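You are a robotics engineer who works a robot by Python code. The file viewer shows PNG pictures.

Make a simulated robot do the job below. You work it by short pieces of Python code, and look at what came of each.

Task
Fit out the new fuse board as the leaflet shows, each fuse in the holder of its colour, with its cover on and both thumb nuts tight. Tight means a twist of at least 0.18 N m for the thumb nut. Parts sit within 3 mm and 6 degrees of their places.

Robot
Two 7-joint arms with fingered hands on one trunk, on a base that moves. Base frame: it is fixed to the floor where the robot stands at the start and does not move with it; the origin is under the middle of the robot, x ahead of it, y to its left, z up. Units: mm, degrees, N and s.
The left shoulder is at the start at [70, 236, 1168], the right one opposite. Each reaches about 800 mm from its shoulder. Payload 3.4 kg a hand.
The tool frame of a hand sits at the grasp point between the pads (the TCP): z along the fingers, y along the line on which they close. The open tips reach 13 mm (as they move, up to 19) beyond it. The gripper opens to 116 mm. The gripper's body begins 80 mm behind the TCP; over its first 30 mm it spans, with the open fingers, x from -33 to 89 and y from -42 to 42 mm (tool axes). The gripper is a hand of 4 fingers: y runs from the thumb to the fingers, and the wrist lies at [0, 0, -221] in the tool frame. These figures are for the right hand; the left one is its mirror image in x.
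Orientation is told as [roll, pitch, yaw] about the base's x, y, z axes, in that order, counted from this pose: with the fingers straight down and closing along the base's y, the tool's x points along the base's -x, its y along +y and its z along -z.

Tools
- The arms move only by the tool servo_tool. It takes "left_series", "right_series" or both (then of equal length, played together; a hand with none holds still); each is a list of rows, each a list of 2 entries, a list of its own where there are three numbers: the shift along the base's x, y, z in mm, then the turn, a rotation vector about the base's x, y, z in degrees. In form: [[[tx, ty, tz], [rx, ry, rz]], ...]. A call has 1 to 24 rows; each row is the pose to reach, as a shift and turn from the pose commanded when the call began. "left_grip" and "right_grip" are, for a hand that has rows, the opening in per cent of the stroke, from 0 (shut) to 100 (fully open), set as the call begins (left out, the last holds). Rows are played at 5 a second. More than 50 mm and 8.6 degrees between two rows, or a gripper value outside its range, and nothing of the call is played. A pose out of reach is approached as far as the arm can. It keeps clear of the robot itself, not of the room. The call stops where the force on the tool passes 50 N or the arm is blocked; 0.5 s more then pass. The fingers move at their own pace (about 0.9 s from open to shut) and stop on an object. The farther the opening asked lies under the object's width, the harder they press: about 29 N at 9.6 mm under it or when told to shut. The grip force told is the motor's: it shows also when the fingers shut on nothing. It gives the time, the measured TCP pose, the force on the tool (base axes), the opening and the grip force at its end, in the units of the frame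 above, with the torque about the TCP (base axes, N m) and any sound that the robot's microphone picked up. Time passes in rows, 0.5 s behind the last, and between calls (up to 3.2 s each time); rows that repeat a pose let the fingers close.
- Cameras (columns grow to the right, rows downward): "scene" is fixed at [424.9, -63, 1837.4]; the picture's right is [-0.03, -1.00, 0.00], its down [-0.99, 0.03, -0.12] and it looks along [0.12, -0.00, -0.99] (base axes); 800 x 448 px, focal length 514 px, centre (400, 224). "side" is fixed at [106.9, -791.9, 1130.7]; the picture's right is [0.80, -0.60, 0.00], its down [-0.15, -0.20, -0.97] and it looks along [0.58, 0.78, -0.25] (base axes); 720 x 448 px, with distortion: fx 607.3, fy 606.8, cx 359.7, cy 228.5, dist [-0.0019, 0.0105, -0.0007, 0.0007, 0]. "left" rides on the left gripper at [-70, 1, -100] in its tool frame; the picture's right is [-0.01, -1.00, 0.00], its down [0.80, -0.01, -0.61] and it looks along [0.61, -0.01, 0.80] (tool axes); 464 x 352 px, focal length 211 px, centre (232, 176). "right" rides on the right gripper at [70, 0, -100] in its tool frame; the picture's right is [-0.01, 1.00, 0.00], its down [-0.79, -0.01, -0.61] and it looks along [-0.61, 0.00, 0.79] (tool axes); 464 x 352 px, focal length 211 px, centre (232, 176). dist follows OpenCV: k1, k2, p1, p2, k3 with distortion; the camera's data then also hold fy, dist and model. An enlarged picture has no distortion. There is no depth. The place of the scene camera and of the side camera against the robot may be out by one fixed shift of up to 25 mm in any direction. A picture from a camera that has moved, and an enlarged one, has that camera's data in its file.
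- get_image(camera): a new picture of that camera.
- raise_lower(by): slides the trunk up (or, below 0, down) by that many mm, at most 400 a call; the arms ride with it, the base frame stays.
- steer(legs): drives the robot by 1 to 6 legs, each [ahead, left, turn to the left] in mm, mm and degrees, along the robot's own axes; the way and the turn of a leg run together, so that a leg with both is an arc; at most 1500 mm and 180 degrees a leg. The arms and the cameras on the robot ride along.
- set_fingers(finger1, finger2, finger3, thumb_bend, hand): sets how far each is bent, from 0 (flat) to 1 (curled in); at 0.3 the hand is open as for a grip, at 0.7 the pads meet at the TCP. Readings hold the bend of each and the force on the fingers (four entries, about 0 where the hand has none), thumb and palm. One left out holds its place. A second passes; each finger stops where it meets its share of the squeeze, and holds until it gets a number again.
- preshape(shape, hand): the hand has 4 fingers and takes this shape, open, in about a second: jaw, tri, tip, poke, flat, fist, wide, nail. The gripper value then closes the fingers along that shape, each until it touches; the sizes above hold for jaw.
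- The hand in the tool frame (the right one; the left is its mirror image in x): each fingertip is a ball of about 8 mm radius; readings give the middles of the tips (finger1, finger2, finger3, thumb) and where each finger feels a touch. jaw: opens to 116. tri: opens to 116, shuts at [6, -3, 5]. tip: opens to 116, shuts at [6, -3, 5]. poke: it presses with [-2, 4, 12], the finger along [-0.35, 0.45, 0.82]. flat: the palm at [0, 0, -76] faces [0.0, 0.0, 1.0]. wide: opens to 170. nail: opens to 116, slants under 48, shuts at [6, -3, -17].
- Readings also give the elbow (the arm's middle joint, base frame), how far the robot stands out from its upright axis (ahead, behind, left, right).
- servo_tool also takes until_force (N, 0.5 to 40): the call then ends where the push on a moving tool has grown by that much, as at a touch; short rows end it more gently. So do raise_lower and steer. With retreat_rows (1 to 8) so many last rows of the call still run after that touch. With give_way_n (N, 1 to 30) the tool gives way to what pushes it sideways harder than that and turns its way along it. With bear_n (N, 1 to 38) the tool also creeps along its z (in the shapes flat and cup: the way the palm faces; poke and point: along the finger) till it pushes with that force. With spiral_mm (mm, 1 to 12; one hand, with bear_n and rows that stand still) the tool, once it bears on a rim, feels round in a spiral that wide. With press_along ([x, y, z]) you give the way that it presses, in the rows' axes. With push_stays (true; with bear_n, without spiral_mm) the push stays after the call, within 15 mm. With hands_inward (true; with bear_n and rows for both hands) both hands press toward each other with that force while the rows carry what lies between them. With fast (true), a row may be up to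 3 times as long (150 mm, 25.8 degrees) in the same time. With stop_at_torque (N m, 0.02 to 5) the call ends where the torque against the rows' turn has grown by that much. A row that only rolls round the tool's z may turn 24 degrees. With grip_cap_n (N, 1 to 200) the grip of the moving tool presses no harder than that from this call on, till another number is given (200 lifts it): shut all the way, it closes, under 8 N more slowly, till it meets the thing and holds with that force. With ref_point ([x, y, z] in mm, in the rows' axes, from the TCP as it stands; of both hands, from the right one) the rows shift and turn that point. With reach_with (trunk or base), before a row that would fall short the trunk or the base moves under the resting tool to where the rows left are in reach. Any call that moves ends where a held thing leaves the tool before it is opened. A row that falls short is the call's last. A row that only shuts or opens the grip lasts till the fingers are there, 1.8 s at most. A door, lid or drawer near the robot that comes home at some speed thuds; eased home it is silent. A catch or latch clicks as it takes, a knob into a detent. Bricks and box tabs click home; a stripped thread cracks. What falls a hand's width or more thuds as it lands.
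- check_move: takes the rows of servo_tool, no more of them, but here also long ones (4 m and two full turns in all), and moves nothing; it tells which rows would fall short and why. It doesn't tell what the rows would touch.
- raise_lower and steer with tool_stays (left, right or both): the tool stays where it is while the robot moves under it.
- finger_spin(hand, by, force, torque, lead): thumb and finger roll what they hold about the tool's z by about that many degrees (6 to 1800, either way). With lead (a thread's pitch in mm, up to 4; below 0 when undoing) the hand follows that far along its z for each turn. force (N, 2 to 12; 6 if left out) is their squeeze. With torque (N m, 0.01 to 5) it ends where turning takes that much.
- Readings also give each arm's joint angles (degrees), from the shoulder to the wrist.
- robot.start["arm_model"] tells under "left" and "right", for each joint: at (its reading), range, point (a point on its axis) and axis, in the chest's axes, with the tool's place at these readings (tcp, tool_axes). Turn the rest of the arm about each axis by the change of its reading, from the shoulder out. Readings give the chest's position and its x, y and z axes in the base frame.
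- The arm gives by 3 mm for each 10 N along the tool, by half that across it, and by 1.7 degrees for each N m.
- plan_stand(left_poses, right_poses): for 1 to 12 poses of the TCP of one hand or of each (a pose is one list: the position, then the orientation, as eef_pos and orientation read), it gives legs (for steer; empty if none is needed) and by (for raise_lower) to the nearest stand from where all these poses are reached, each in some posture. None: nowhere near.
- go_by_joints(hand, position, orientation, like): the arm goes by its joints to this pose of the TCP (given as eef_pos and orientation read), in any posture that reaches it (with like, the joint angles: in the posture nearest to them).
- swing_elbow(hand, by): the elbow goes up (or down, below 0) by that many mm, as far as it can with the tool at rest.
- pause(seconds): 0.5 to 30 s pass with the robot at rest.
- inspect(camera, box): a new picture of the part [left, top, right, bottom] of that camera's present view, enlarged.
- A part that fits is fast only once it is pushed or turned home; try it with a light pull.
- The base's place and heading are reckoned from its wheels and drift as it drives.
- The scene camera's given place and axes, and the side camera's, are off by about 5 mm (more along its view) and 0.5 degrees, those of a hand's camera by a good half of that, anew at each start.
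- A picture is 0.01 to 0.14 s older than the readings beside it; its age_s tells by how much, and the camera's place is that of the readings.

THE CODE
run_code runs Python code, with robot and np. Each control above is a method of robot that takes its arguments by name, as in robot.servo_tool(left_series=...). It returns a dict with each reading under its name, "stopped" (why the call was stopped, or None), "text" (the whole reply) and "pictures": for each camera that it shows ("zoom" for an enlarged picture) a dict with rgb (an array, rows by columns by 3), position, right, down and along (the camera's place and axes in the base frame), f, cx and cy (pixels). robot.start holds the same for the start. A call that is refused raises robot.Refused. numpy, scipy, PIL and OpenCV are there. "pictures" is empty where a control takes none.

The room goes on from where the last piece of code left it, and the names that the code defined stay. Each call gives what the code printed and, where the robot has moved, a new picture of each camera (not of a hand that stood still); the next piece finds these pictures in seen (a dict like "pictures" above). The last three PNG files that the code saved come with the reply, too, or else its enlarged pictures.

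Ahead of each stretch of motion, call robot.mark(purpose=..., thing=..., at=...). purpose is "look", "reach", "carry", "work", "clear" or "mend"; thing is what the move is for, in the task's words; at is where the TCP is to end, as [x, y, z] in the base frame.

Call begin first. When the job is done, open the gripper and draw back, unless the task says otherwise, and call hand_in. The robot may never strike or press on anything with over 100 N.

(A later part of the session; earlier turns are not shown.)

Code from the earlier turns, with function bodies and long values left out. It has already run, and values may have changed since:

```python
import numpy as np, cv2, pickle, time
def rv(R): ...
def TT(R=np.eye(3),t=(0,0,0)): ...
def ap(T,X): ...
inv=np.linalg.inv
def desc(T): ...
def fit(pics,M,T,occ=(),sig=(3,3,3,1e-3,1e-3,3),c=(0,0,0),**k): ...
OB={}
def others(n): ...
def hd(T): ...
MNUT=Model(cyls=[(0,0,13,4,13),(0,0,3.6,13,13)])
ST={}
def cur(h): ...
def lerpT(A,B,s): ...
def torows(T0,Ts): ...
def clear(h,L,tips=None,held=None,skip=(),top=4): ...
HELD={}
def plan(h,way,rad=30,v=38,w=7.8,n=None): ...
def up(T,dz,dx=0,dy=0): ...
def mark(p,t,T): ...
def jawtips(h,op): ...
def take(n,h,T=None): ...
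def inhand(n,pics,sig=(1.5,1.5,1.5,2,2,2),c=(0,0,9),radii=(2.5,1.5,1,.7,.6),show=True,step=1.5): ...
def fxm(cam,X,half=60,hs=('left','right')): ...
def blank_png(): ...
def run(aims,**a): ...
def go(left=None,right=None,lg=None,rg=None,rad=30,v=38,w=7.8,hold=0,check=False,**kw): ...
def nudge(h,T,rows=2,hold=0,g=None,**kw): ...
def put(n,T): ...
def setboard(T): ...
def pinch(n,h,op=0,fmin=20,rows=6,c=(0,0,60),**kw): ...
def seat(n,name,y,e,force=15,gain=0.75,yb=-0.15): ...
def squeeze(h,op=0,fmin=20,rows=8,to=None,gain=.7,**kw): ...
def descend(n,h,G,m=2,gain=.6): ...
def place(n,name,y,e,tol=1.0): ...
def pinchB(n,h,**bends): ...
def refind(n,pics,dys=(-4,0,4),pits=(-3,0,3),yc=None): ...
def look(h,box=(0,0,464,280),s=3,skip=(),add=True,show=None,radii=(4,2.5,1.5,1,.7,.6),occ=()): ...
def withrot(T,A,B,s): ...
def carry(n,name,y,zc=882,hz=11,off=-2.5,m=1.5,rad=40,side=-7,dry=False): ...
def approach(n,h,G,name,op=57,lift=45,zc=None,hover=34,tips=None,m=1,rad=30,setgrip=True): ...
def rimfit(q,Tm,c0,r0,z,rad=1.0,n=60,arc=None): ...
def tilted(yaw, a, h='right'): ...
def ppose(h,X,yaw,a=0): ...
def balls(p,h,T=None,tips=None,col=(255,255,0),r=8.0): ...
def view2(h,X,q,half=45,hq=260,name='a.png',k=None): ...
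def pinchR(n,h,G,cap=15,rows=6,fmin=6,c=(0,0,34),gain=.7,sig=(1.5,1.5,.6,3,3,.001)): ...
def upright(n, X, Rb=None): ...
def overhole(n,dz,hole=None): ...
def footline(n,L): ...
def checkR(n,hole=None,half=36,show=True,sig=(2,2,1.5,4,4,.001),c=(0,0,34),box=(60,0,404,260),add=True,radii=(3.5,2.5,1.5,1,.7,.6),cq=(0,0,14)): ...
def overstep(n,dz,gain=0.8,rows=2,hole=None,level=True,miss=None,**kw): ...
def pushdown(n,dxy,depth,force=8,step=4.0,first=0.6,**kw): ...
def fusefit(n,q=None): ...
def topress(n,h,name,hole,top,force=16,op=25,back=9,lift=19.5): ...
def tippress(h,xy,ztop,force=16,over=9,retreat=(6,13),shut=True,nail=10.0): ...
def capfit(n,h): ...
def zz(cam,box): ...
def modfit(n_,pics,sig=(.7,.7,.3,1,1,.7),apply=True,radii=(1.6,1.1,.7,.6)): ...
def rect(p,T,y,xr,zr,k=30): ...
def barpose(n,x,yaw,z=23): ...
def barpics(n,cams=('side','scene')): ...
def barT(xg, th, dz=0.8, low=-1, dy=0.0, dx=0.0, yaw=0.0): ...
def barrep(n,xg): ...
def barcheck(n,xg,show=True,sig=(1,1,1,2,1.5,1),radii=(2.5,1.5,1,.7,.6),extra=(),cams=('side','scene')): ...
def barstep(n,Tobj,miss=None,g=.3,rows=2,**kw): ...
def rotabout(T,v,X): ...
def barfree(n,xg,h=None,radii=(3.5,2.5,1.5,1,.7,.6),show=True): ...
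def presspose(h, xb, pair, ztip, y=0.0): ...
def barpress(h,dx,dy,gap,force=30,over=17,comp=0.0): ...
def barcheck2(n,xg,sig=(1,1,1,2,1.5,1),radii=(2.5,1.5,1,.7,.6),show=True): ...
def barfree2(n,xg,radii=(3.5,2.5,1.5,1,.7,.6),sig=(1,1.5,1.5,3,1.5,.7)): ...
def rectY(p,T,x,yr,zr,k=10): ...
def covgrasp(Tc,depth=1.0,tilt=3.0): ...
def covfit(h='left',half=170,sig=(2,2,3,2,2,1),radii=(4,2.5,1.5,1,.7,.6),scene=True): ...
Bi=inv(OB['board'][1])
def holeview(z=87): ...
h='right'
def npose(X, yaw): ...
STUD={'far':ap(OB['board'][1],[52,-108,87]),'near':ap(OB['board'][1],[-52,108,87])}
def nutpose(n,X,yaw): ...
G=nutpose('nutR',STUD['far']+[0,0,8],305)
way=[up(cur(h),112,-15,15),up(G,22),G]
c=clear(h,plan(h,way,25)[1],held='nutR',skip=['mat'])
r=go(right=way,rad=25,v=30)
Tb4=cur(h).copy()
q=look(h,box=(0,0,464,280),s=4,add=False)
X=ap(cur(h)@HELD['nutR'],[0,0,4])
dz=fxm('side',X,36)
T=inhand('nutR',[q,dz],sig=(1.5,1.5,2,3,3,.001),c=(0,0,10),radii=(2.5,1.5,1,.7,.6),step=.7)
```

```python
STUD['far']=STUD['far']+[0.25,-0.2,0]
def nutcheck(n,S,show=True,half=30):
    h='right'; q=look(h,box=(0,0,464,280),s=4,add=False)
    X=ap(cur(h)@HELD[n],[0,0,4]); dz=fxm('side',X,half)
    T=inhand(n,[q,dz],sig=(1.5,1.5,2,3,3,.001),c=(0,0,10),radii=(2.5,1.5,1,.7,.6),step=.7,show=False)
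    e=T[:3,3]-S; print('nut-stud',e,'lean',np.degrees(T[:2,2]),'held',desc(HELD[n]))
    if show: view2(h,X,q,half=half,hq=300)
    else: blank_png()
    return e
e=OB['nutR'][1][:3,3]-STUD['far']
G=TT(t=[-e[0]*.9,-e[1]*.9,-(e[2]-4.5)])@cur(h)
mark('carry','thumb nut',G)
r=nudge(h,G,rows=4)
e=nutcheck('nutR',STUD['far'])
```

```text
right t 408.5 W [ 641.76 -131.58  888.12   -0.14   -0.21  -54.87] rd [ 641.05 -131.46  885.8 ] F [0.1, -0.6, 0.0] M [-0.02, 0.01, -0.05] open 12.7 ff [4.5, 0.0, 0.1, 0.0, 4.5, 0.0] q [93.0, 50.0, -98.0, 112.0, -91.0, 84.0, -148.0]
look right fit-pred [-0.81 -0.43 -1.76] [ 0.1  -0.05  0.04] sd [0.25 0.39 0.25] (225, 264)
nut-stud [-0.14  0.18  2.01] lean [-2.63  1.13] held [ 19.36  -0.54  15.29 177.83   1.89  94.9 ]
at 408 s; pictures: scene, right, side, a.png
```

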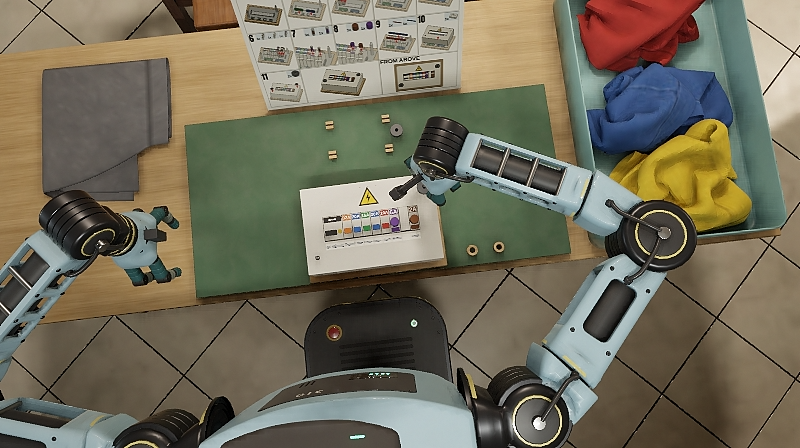

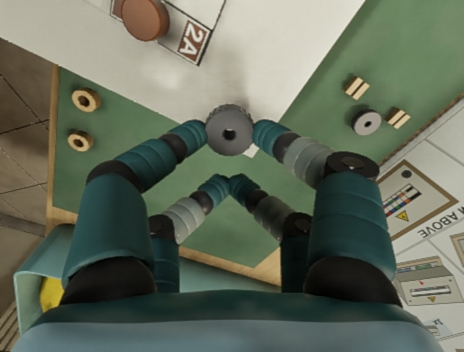

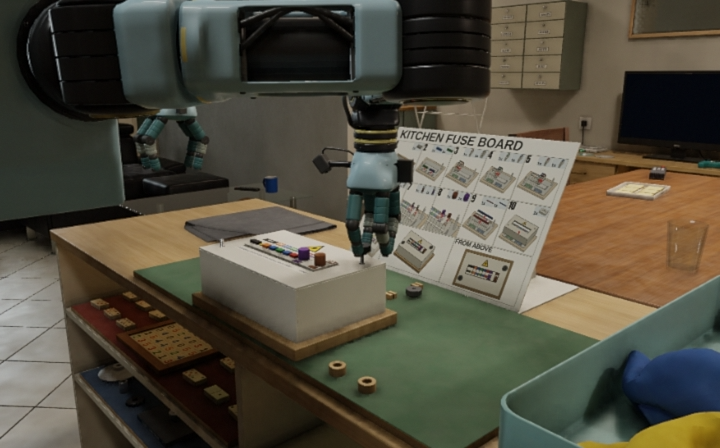

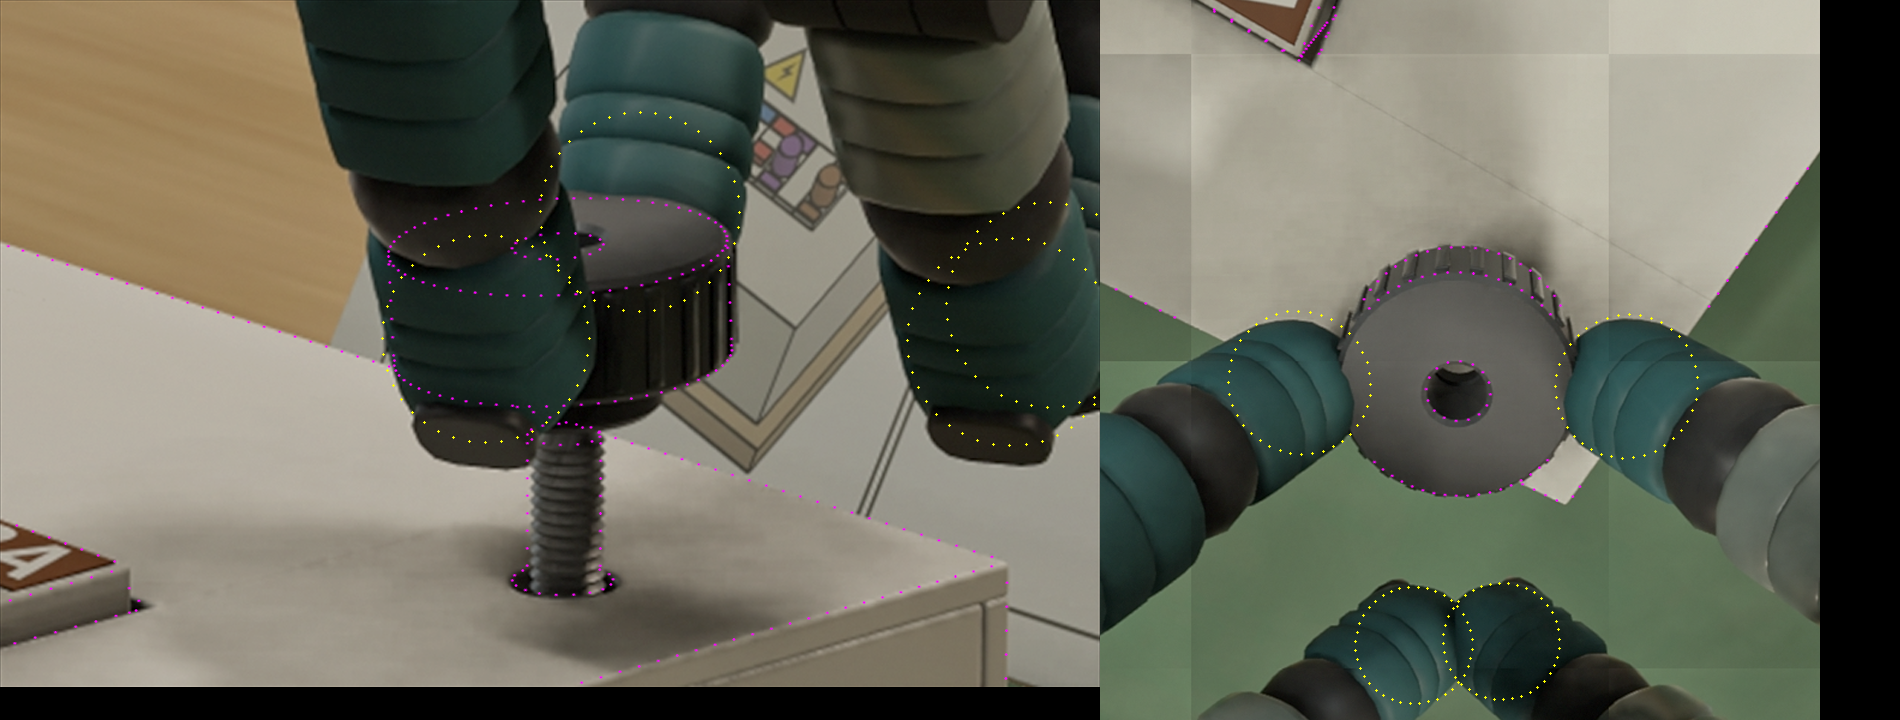

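```python
G=up(cur(h),-13)
mark('carry','thumb nut',G)
r=nudge(h,G,rows=10,until_force=2.5)
e=nutcheck('nutR',STUD['far'])
```

```text
right t 411.1 W [ 643.35 -129.62  873.99   -0.2    -0.12  -54.98] rd [ 641.26 -128.66  875.4 ] F [-0.4, -1.0, 0.2] M [0.0, -0.02, 0.04] open 12.8 ff [6.8, 0.0, 0.0, 0.1, 8.3, 0.0] q [92.0, 50.0, -99.0, 112.0, -92.0, 82.0, -148.0]
   >> stopped in row 10 (right hand): the force on the tool changed by as much as was asked; the commanded pose now lies on the row's line, as far along as the tool got
look right fit-pred [-2.32 -0.4   0.73] [ 0.09 -0.04  0.13] sd [0.22 0.35 0.22] (227, 272)
nut-stud [  1.17  -1.7  -10.52] lean [-10.72  10.37] held [ 15.62  -0.86  16.88 165.53   4.12  94.28]
at 411 s; pictures: scene, right, side, a.png
```

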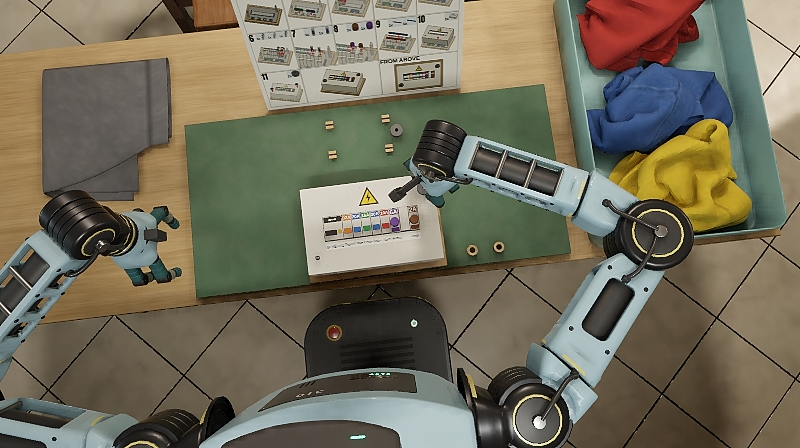

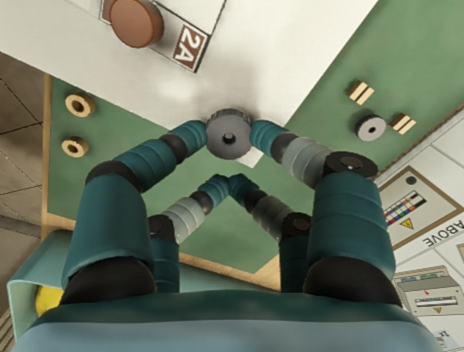

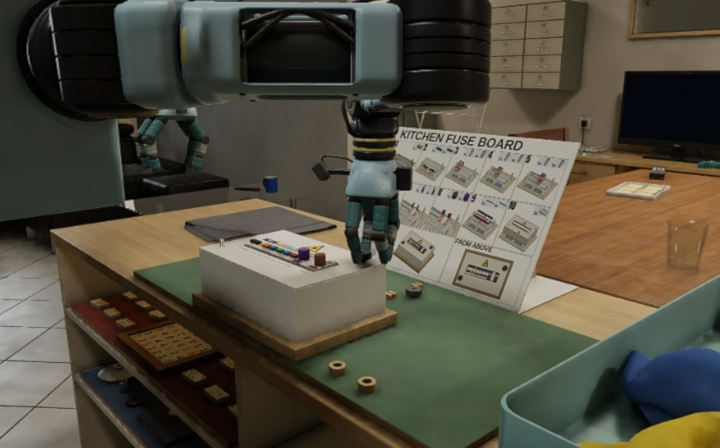

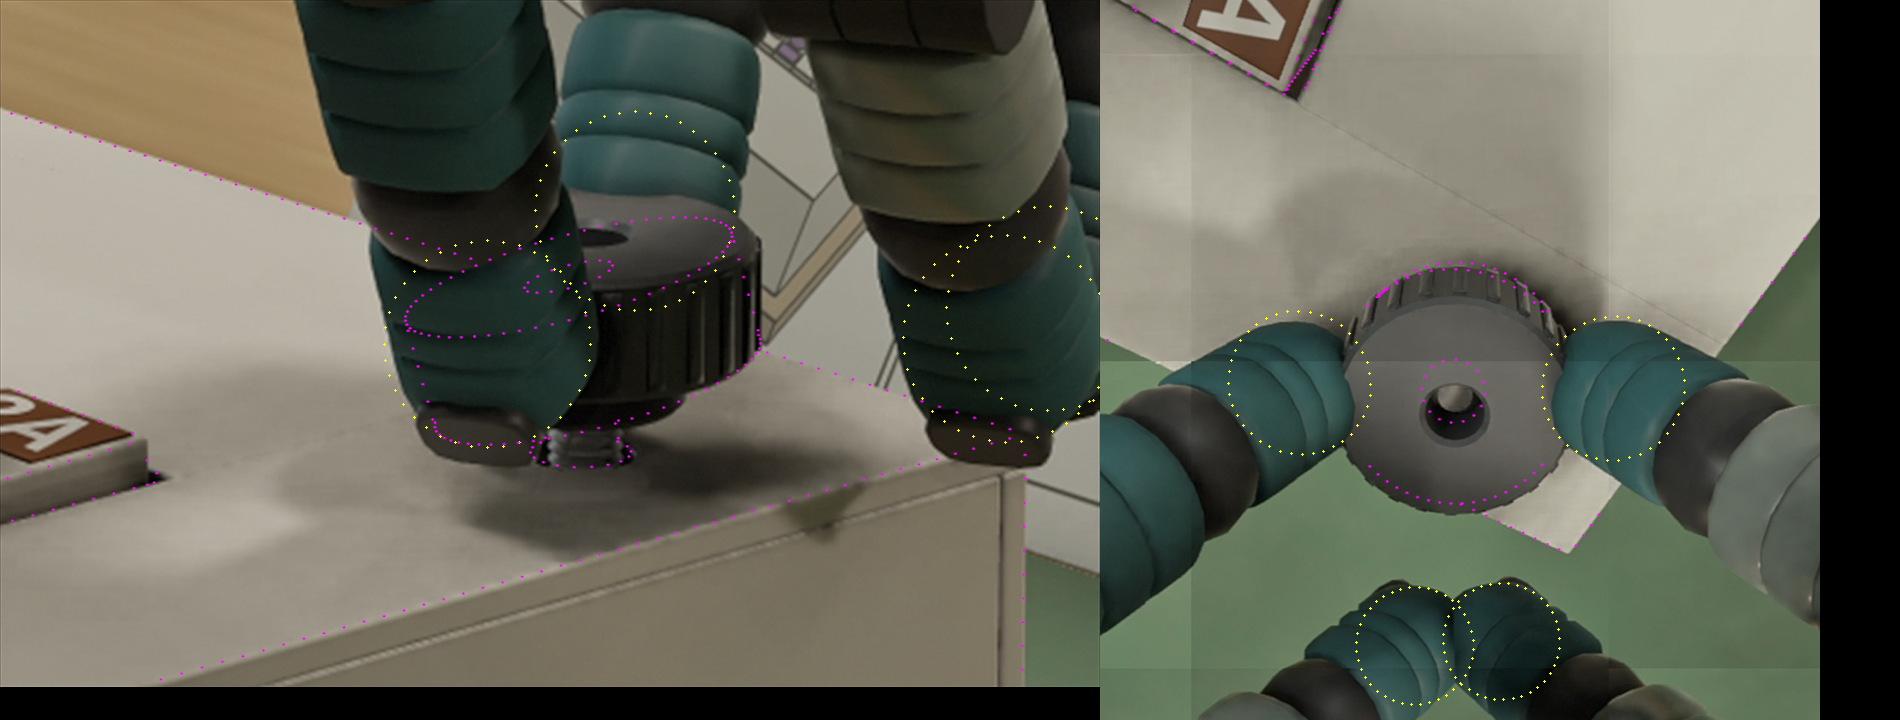

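```python
def nutz(n,S,pics,z0=None,free=False):
    best=None
    for z in ([z0] if z0 is not None else np.arange(-13,-3,1.5)):
        T0=TT(t=S+[0,0,z])
        s=(.5,.5,1.5,1.5,1.5,.001) if free else (.3,.3,1.5,.3,.3,.001)
        T,sd,info=fit(pics,MNUT,T0,others(n),sig=s,c=(0,0,8),step=.7,radii=(1.5,1,.7,.6))
        sc_=sum(i[0] for i in info)
        if best is None or sc_>best[0]: best=(sc_,T,sd,info)
    _,T,sd,info=best; print('nut',T[:3,3]-S,'lean',np.degrees(T[:2,2]),sd[:3],info); return T
q=ST['right_pic']; X=STUD['far']+[0,0,-4]; dz=fxm('side',X,30)
T=nutz('nutR',STUD['far'],[q,dz],free=True)
HELD['nutR']=inv(cur(h))@T; OB['nutR'][1]=T; print(desc(HELD['nutR']),hd(cur(h)))
view2(h,X,q,half=24,hq=220)
```

```text
nut [-0.02 -0.25 -8.21] lean [-0.82  0.39] [0.09 0.1  0.13] [(186, 198, 0.12), (76, 86, 0.07)]
[ 17.49  -1.01  14.56 179.73   0.88 125.15] [ 641.02 -130.02  874.72   -0.12   -0.07  -54.85]
at 411 s; pictures: a.png
```

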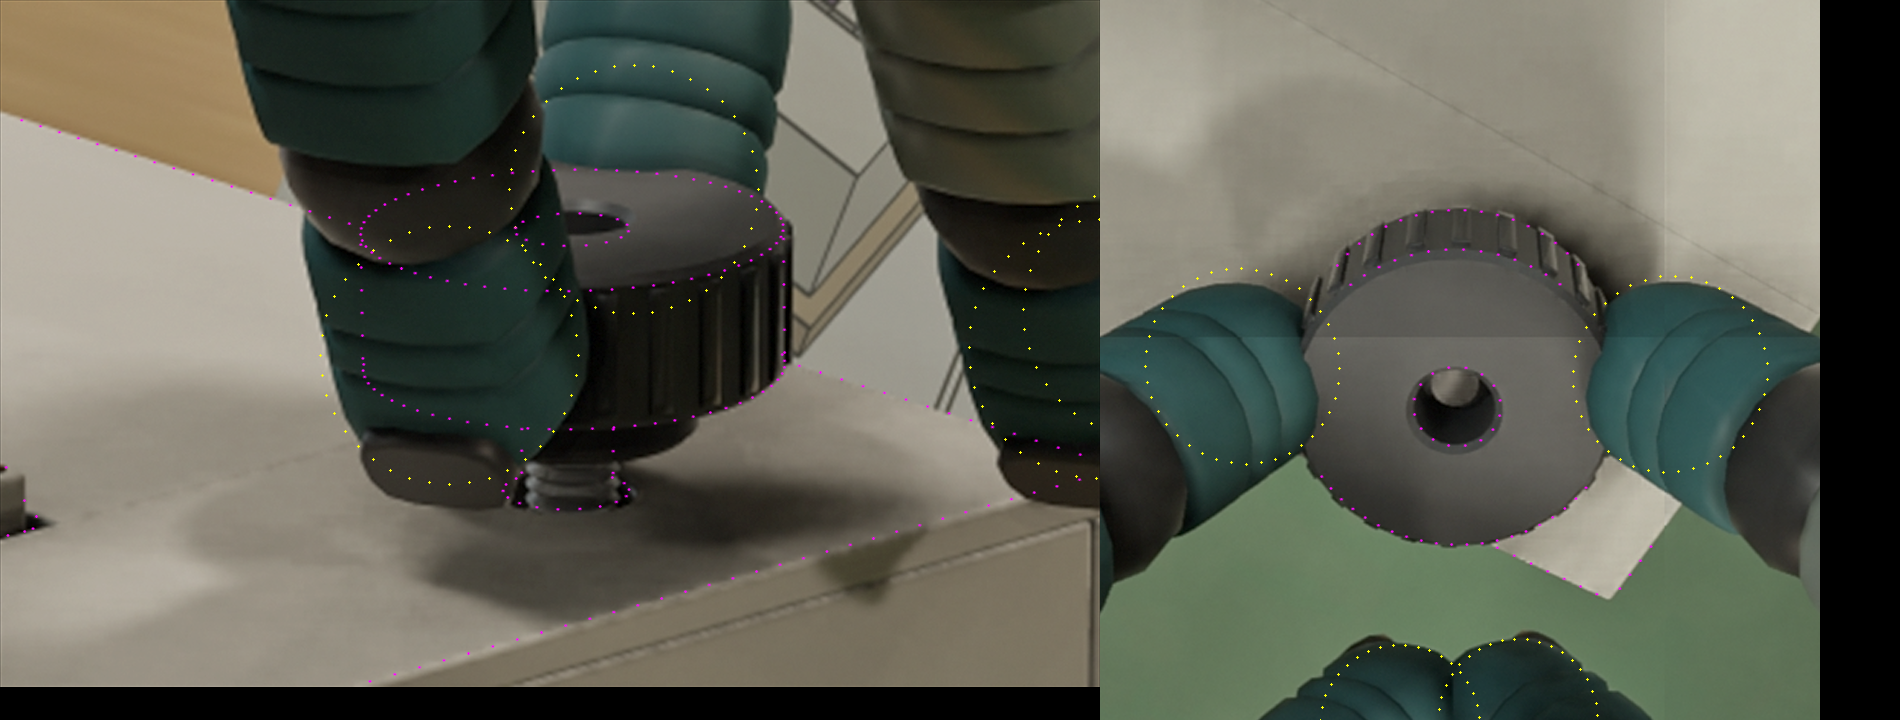

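```python
def angs(total,step=18,ease=(0.35,0.7)):
    n=max(1,int(np.ceil(abs(total)/step+2*(len(ease)-sum(ease))))); w=np.ones(n)
    for i,e_ in enumerate(ease):
        if n>2*len(ease): w[i]=e_; w[-1-i]=e_
    return np.cumsum(w)/w.sum()*total
def yawof(T): return (np.degrees(np.arctan2(-T[1,0],-T[0,0])))
def axtorque(r,S,h='right'):
    F=np.array(r.get(h+'_mean force',r[h+'_force'])); M=np.array(r[h+'_torque']); d=(cur(h)[:3,3]-S)/1000
    return M[2]+np.cross(d,np.array(r[h+'_force']))[2]
def stroke(S,deg,step=18,dz=0,hold=0,C=None,**kw):
    h='right'; T0=cur(h); C=np.array([S[0],S[1],T0[2,3]]) if C is None else C
    A=angs(-deg,step); rows=[[[0,0,float(dz*a/-deg)],[0,0,float(a)]] for a in A]; rows+=[rows[-1]]*hold
    T1=up(rotabout(T0,[0,0,-deg],C),dz); mark('work','thumb nut',T1)
    r=run({h:T1},right_series=rows,ref_point=[float(v) for v in C-T0[:3,3]],**kw)
    print('rows',len(rows),'axis torque',round(axtorque(r,S),3),r.get('right_touch')); return r
C=OB['nutR'][1][:3,3].copy(); C[2]=cur(h)[2,3]
print(angs(-290,16))
try:
    r=stroke(STUD['far'],290,step=16,C=C,bear_n=2.5,stop_at_torque=0.15)
    print(r['text'][-600:])
except robot.Refused as ex: print('refused',ex)
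```

```text
[  -5.31  -15.94  -31.13  -46.31  -61.49  -76.68  -91.86 -107.04 -122.23 -137.41 -152.59 -167.77 -182.96 -198.14 -213.32 -228.51 -243.69 -258.87 -274.06
 -284.69 -290.  ]
refused row 2 steps farther than a row can; nothing moved
at 411 s; pictures: scene, side
```

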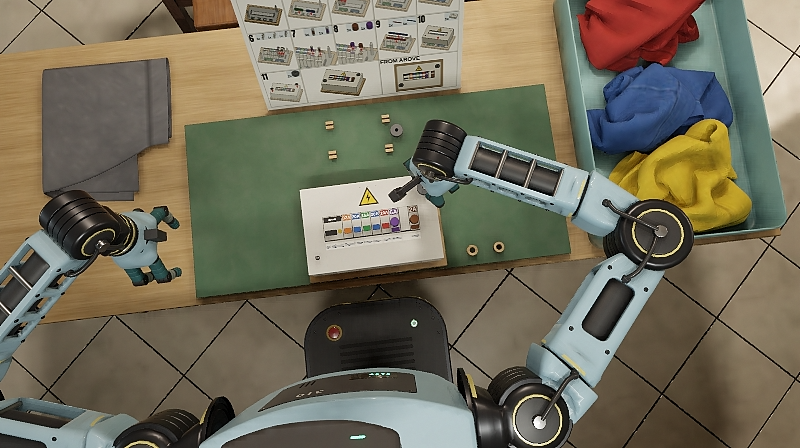

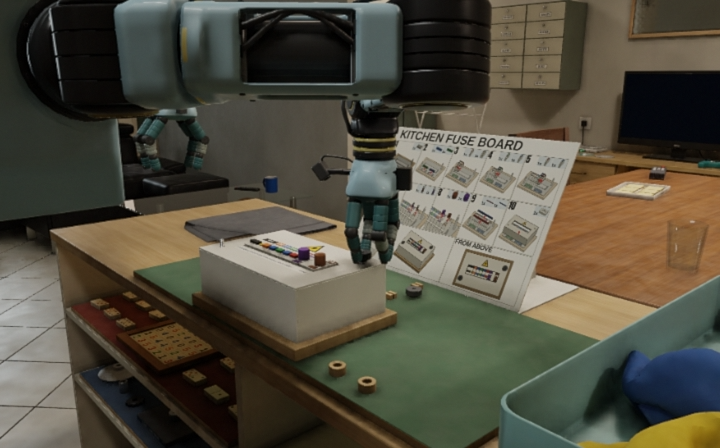

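```python
def stroke(S,deg,step=14,pre=0,lead=1.0,hold=0,C=None,ease=(0.35,0.7),**kw):
    h='right'; T0=cur(h); C=np.array([S[0],S[1],T0[2,3]]) if C is None else C
    A=angs(-deg,step,ease); Z=[-pre*min(1,(i+1)/2)+lead*a/360 for i,a in enumerate(A)]
    rows=[[[0,0,float(z)],[0,0,float(a)]] for a,z in zip(A,Z)]; rows+=[rows[-1]]*hold
    L=[up(rotabout(T0,[0,0,a],C),z) for a,z in zip(np.linspace(0,-deg,60),np.linspace(0,Z[-1],60))]
    c=clear(h,L,skip=['mat','nutR','nutL','cover','board']); print('clear',c[:2]); assert c[0][0]>1.5
    T1=L[-1]; mark('work','thumb nut',T1)
    if abs(np.diff(np.r_[0,A])).max()>8.5: kw['fast']=True
    r=run({h:T1},right_series=rows,ref_point=[float(v) for v in C-T0[:3,3]],**kw)
    print('rows',len(rows),'axis torque',round(axtorque(r,S),3),r.get('right_touch')); return r
r=stroke(STUD['far'],290,step=14,pre=0.9,C=C)
def nutlook(n,S,z0=None,half=24,free=True,show=True):
    h='right'; q=look(h,box=(0,0,464,280),s=4,add=False); X=S+[0,0,-6]; dz=fxm('side',X,30)
    T=nutz(n,S,[q,dz],z0=z0,free=free); OB[n][1]=T
    if n in HELD: HELD[n]=inv(cur(h))@T
    print('in hand',(inv(cur(h))@T)[:3,3],'hand',hd(cur(h)))
    if show: view2(h,X,q,half=half,hq=240)
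    else: blank_png()
    return T
T=nutlook('nutR',STUD['far'])
```

```text
clear [(1.5, 'hB', 'f2', np.float64(0.56)), (5.9, 'blank', 'f2', np.float64(0.61))]
Traceback (most recent call last):
  File "code206", line 11, in <module>
    r=stroke(STUD['far'],290,step=14,pre=0.9,C=C)
  File "code206", line 6, in stroke
    c=clear(h,L,skip=['mat','nutR','nutL','cover','board']); print('clear',c[:2]); assert c[0][0]>1.5
                                                                                          ^^^^^^^^^^^
AssertionError
at 411 s; pictures: none, as the robot has not moved
```

```python
from scipy.spatial.transform import Rotation as Rot
def turnposes(T0,P,deg,step=14,pre=0,lead=1.0,tilt=0,ease=(0.35,0.7),dxy=(0,0)):
    A=angs(-deg,step,ease); Ts=[]
    for i,a in enumerate(A):
        f=a/A[-1]; z=-pre*min(1,(i+1)/2)+lead*a/360
        T=rotabout(T0,T0[:3,1]*(-tilt*f),P); T=rotabout(T,[0,0,a],P); Ts.append(up(T,z,dxy[0]*f,dxy[1]*f))
    return Ts
def refrows(T0,Ts,P):
    p=ap(inv(T0),P); rows=[]; prev=np.zeros(3)
    for T in Ts:
        v=np.degrees(Rot.from_matrix(T[:3,:3]@T0[:3,:3].T).as_rotvec()); th=np.linalg.norm(v)
        if th>1e-6:
            v2=v*(1-360/th)
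            if np.linalg.norm(v2-prev)<np.linalg.norm(v-prev): v=v2
        prev=v; rows.append([[float(x) for x in ap(T,p)-P],[float(x) for x in v]])
    return rows
def play(Ts,P,purpose='work',tips=None,m=1.5,skip=('mat','nutR','nutL','cover','board'),**kw):
    h='right'; T0=cur(h); rows=refrows(T0,Ts,P)
    L=[lerpT(a,b,f) for a,b in zip([T0]+Ts[:-1],Ts) for f in(.33,.67,1)]
    c=clear(h,L,tips=tips,skip=list(skip)); print('clear',c[:2]); assert c[0][0]>m
    big=max(np.linalg.norm(rv(b[:3,:3]@a[:3,:3].T)) for a,b in zip([T0]+Ts[:-1],Ts))
    if big>8.5: kw['fast']=True
    mark(purpose,'thumb nut',Ts[-1])
    r=run({h:Ts[-1]},right_series=rows,ref_point=[float(v) for v in P-T0[:3,3]],**kw)
    print('rows',len(rows),'axis torque',round(axtorque(r,P),3),r.get('right_touch')); return r
def nutlook(n,S,z0=None,half=24,free=True,show=True):
    h='right'; q=look(h,box=(0,0,464,280),s=4,add=False); X=S+[0,0,-6]; dz=fxm('side',X,30)
    T=nutz(n,S,[q,dz],z0=z0,free=free); OB[n][1]=T
    if n in HELD: HELD[n]=inv(cur(h))@T
    print('pinch level in hand',ap(inv(cur(h)),ap(T,[0,0,10])),'hand',hd(cur(h)))
    if show: view2(h,X,q,half=half,hq=240)
    else: blank_png()
    return T
T0=cur(h); P=OB['nutR'][1][:3,3].copy(); P[2]=T0[2,3]-4.8
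Ts=turnposes(T0,P,110,step=13,pre=0.9,tilt=7)
print(ap(Bi@Ts[-1],ST['right_tips']), ap(Bi@Ts[-1],[0,0,-221]))
assert ap(Ts[-1],ST['right_tips'])[1,2]>ap(Ts[-1],ST['right_tips'])[0,2]+2
r=play(Ts,P)
T=nutlook('nutR',STUD['far'])
```

```text
[[  56.86 -125.47   88.  ]
 [  17.5  -119.56   91.61]
 [  15.77 -107.89   92.52]
 [  51.59  -90.35   86.99]] [  62.74 -108.24  313.58]
clear [(11.6, 'hB', 'f4', np.float64(0.47)), (11.8, 'capB', 'f3', np.float64(1.0))]
right t 413.9 W [ 614.22 -121.72  875.61   -0.12   -7.07 -164.84] rd [ 612.95 -120.86  876.89] F [0.1, 2.0, 0.5] M [0.02, -0.01, 0.07] open 12.9 ff [8.9, 0.1, 0.0, 0.0, 10.6, 0.2] q [90.0, 47.0, -98.0, 111.0, -87.0, 87.0, -37.0]
rows 11 axis torque 0.039 [[18.5, 12.0, 4.6], None, None, [19.6, -13.9, 4.9]]
look right fit-pred [-1.3  -1.26 -0.58] [ 0.02 -0.2   0.13] sd [0.3  0.19 0.16] (363, 419)
nut [-0.74 -0.18 -8.57] lean [0.62 0.38] [0.12 0.11 0.15] [(195, 199, 0.09), (56, 74, 0.1)]
pinch level in hand [17.66 -1.32  4.71] hand [ 613.47 -121.92  876.54    0.14   -6.77 -164.76]
at 414 s; pictures: scene, right, side, a.png
```

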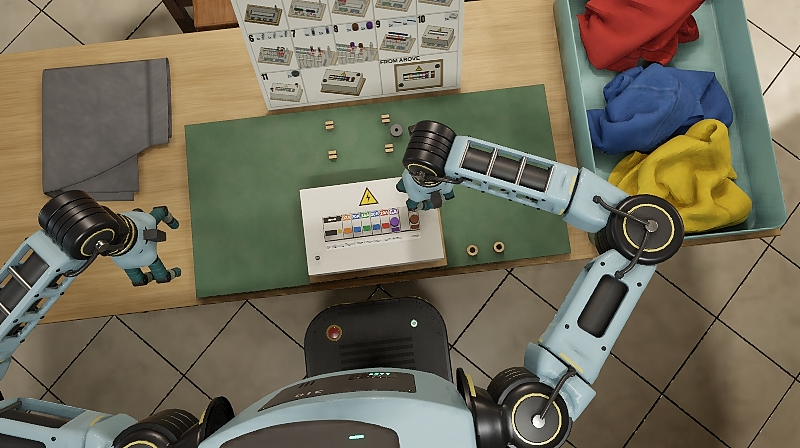

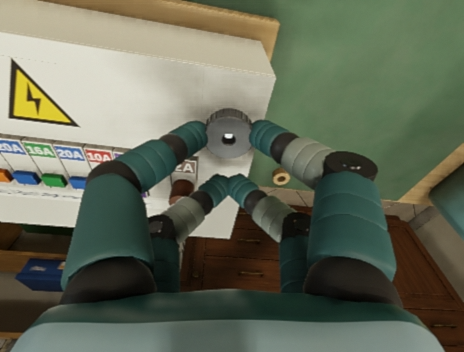

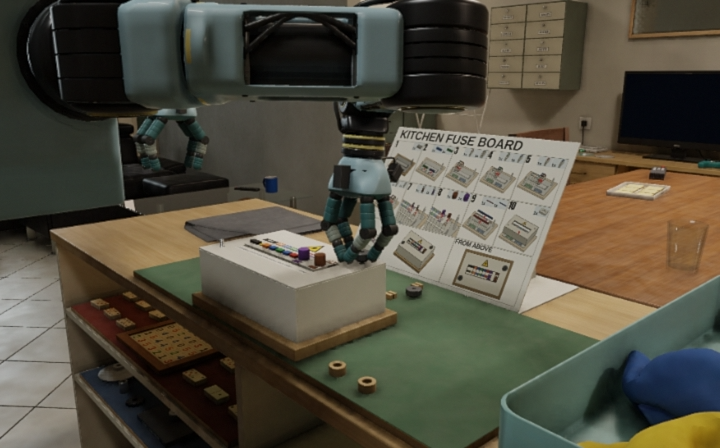

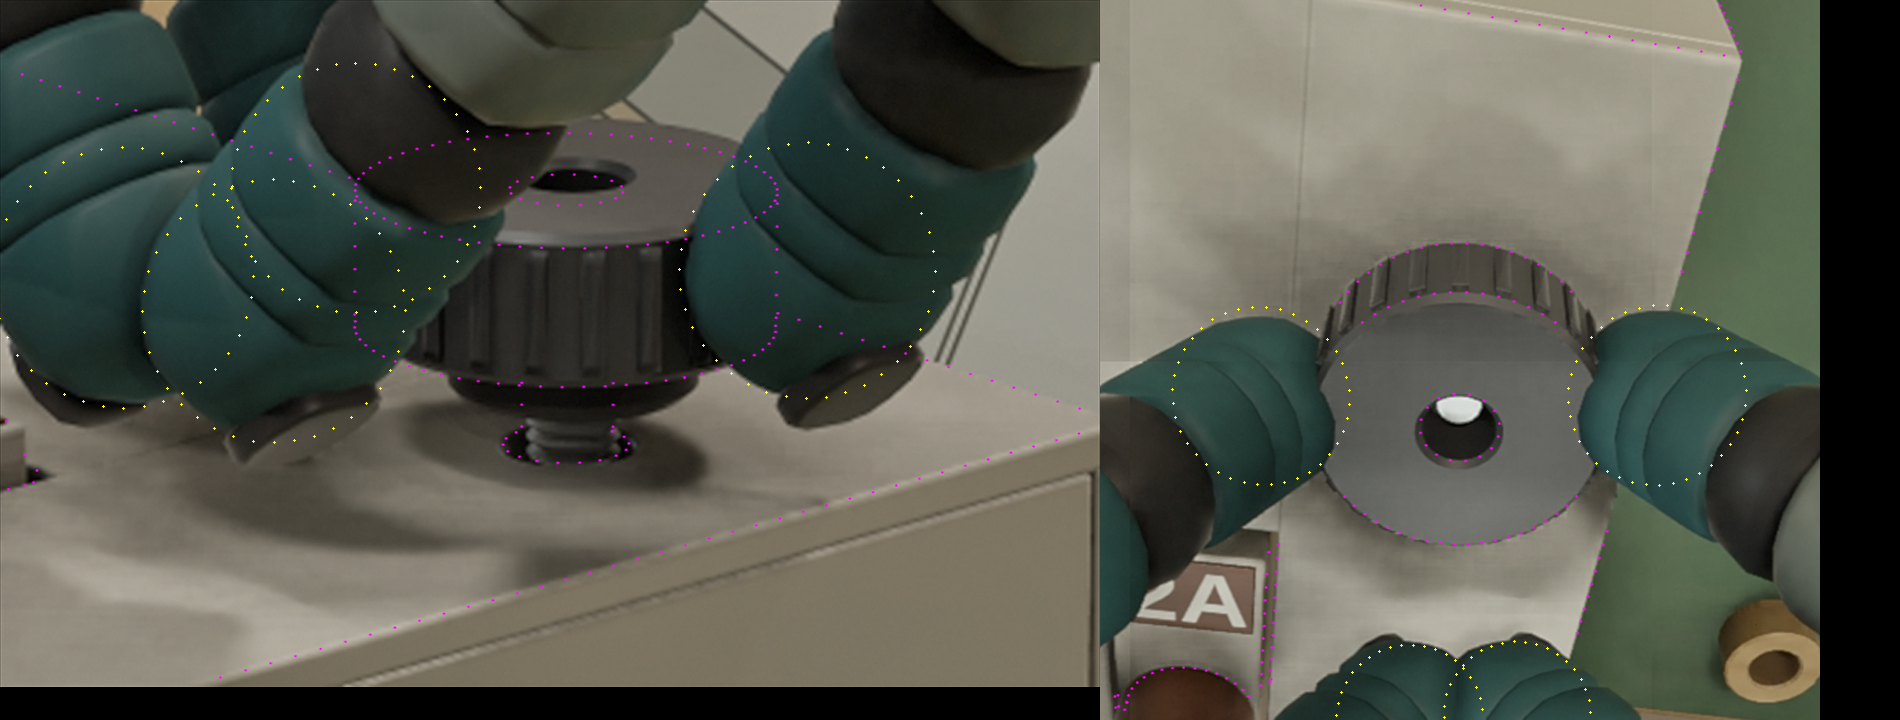

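```python
S=STUD['far']
T0=cur(h); P=np.array([S[0]-0.3,S[1],ap(T0,[18,0,4.8])[2]])
Ts=turnposes(T0,P,195,step=15,pre=0.2)
r=play(Ts,P)
T=nutlook('nutR',S)
```

```text
clear [(6.8, 'hB', 'f2', np.float64(0.3)), (8.8, 'capB', 'f3', np.float64(0.14))]
right t 417.5 W [ 647.16 -114.68  875.8     0.14   -6.77    0.24] rd [ 646.15 -114.26  876.29] F [-0.8, -2.1, 0.2] M [-0.02, 0.01, 0.08] open 12.1 ff [8.4, 0.0, 0.0, 0.1, 10.8, 0.1] q [91.0, 49.0, -98.0, 116.0, -100.0, 81.0, 163.0]
rows 15 axis torque 0.045 [[17.5, 11.2, 3.4], None, None, [19.1, -13.8, 5.7]]
look right fit-pred [ 0.14  0.04 -0.21] [-0.04  0.12  0.01] sd [0.22 0.22 0.18] (214, 250)
nut [-0.15 -0.09 -8.73] lean [ 0.25 -1.74] [0.11 0.1  0.12] [(165, 198, 0.19), (87, 97, 0.17)]
pinch level in hand [17.53 -1.91  4.51] hand [ 646.89 -114.59  876.22   -0.16   -7.01   -0.15]
at 418 s; pictures: scene, right, side, a.png
```

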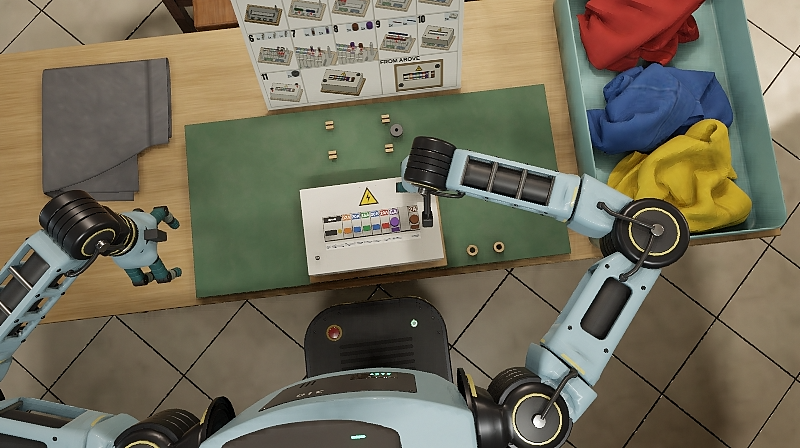

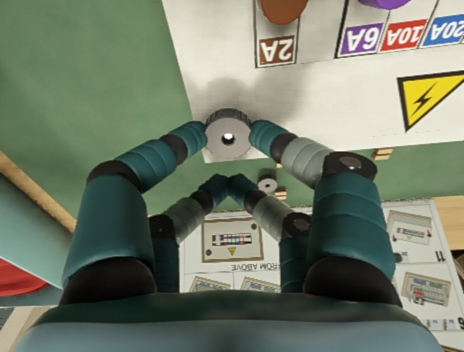

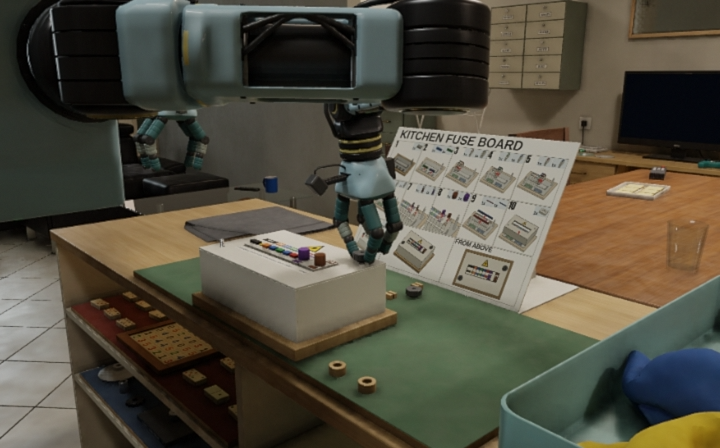

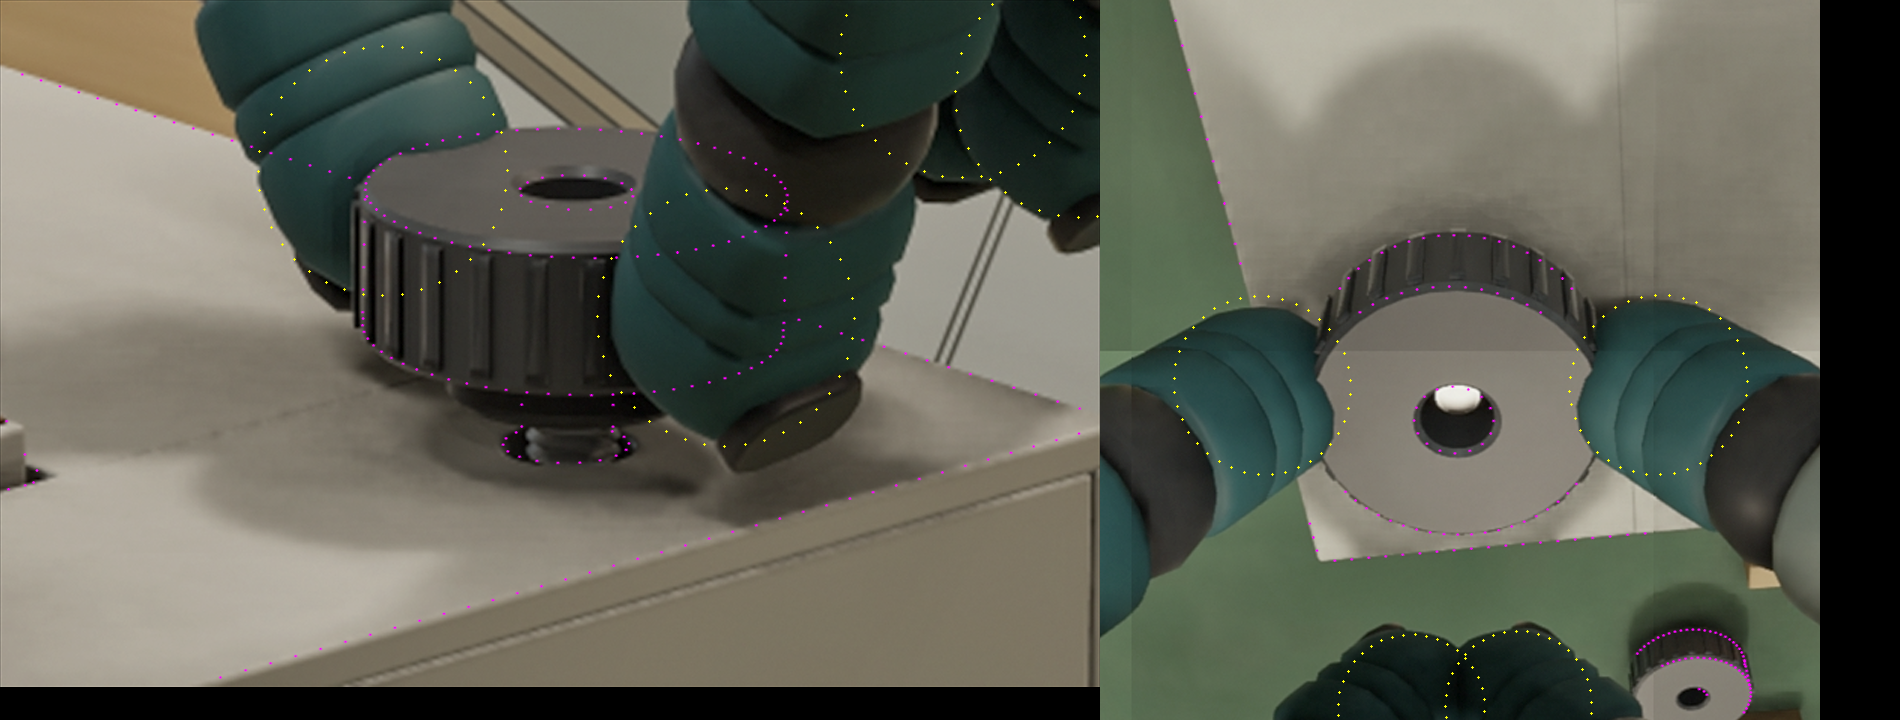

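```python
TILT=7
def pinchpose(S,z,yaw):
    P=np.array([S[0],S[1],z]); G=ppose('right',P,yaw,0); return rotabout(G,G[:3,1]*(-TILT),P),P
def yaw360(T,ref):
    y=np.degrees(np.arctan2(-T[0,1],T[1,1])); return y+360*np.round((ref-y)/360)
def back(S,z,y0,y1,op=33,lift=4):
    h='right'; T0=cur(h); y0=yaw360(T0,y0); G,P=pinchpose(S,z,y1)
    E=T0@inv(pinchpose(S,z,y0)[0]); A=angs(y1-y0,24,(0.4,)); Ts=[T0]
    for a in A:
        f=a/A[-1]; N=pinchpose(S,z,y0+a)[0]; Tr=rotabout(T0,[0,0,a],P)
        Ts.append(up(lerpT(Tr,N,min(1,f*2.5)),lift*np.sin(np.pi*f)**.7 if f<1 else 0))
    r=play(Ts,P,purpose='reach',tips=jawtips(h,op),right_grip=op/1.16); return G,P
def nutz2(S):
    # height of the collar over the cover from the side picture, level and coaxial model
    dz=fxm('side',S+[0,0,-6],30); best=None
    for z in np.arange(-13,-7,1.0):
        T,sd,info=fit([dz],MNUT,TT(t=S+[0,0,z]),others(NUT),sig=(.05,.05,1,.01,.01,.001),c=(0,0,8),step=.7,radii=(.8,.6,.5))
        if best is None or info[0][0]>best[0]: best=(info[0][0],T[2,3]-S[2],info)
    return best[1],best[2]
def regrip(S,z,y0,y1,cap=10):
    h='right'; G,P=back(S,z,y0,y1)
    q=look(h,box=(0,0,464,280),s=3,add=False)
    err=G[:3,3]-cur(h)[:3,3]; print('err',err,rv(G[:3,:3]@cur(h)[:3,:3].T))
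    T1=TT(t=.8*err)@cur(h); mark('reach','thumb nut',T1)
    r=run({h:T1},right_series=torows(cur(h),[T1]*5),right_grip=0,grip_cap_n=cap)
    return P
NUT='nutR'; print(nutz2(S))
put('nutR',OB['nutR'][1])
zn=S[2]-8.9
P=regrip(S,zn+10.0,0,316)
T0=cur(h); Ts=turnposes(T0,P,yaw360(T0,316),step=17,pre=0.2)
r=play(Ts,P)
print(nutz2(S)); T=nutlook('nutR',S)
```

```text
(np.float64(-9.137516093000045), [(79, 100, 0.12)])
clear [(2.0, 'capB', 'f3', np.float64(0.62)), (6.5, 'fuseB', 'f3', np.float64(0.62))]
right t 421.9 W [ 643.29 -128.78  876.43   -0.     -7.    -44.  ] rd [ 644.76 -130.26  875.1 ] F [-0.4, -0.3, 0.1] M [0.0, 0.04, -0.03] open 32.4 ff [0.0, 0.1, 0.0, 0.0, 0.0, 0.0] q [91.0, 48.0, -98.0, 114.0, -99.0, 86.0, -154.0]
rows 16 axis torque -0.039 None
look right fit-pred [-0.05 -2.63 -0.53] [-0.05  0.07  0.18] sd [0.2  0.25 0.25] (221, 260)
err [-2.41  1.1   1.88] [-0.04 -0.05 -0.41]
right t 423.5 W [ 643.78 -129.    876.05   -0.     -6.93  -43.59] rd [ 641.56 -127.76  876.3 ] F [-0.31, -0.36, 0.02] M [0.01, -0.04, -0.01] open 14.2 ff [5.6, 0.0, 0.0, 0.1, 6.2, 0.0] q [91.0, 48.0, -98.0, 115.0, -99.0, 86.0, -154.0]
clear [(6.1, 'hB', 'f2', np.float64(0.55)), (7.2, 'capB', 'f2', np.float64(0.52))]
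right t 428.3 W [ 648.93 -116.04  874.97   -0.     -6.93    0.  ] rd [ 647.95 -113.86  876.79] F [2.0, 1.1, -0.2] M [0.0, 0.0, 0.01] open 14.4 ff [10.4, 0.0, 0.1, 0.1, 8.8, 0.0] q [90.0, 49.0, -97.0, 116.0, -100.0, 81.0, 163.0]
rows 21 axis torque 0.031 [[17.6, 12.0, 3.3], None, None, [18.6, -12.5, 3.7]]
(np.float64(-9.37660514246977), [(86, 108, 0.22)])
look right fit-pred [-0.22 -1.    0.2 ] [-0.05  0.16  0.15] sd [0.21 0.2  0.18] (236, 289)
nut [ 0.15  0.2  -9.94] lean [ 0.45 -0.56] [0.11 0.1  0.12] [(175, 205, 0.22), (79, 101, 0.16)]
pinch level in hand [18.17 -0.86  4.85] hand [ 647.82 -115.19  875.42    0.08   -6.96   -0.2 ]
at 428 s; pictures: scene, side, a.png
```

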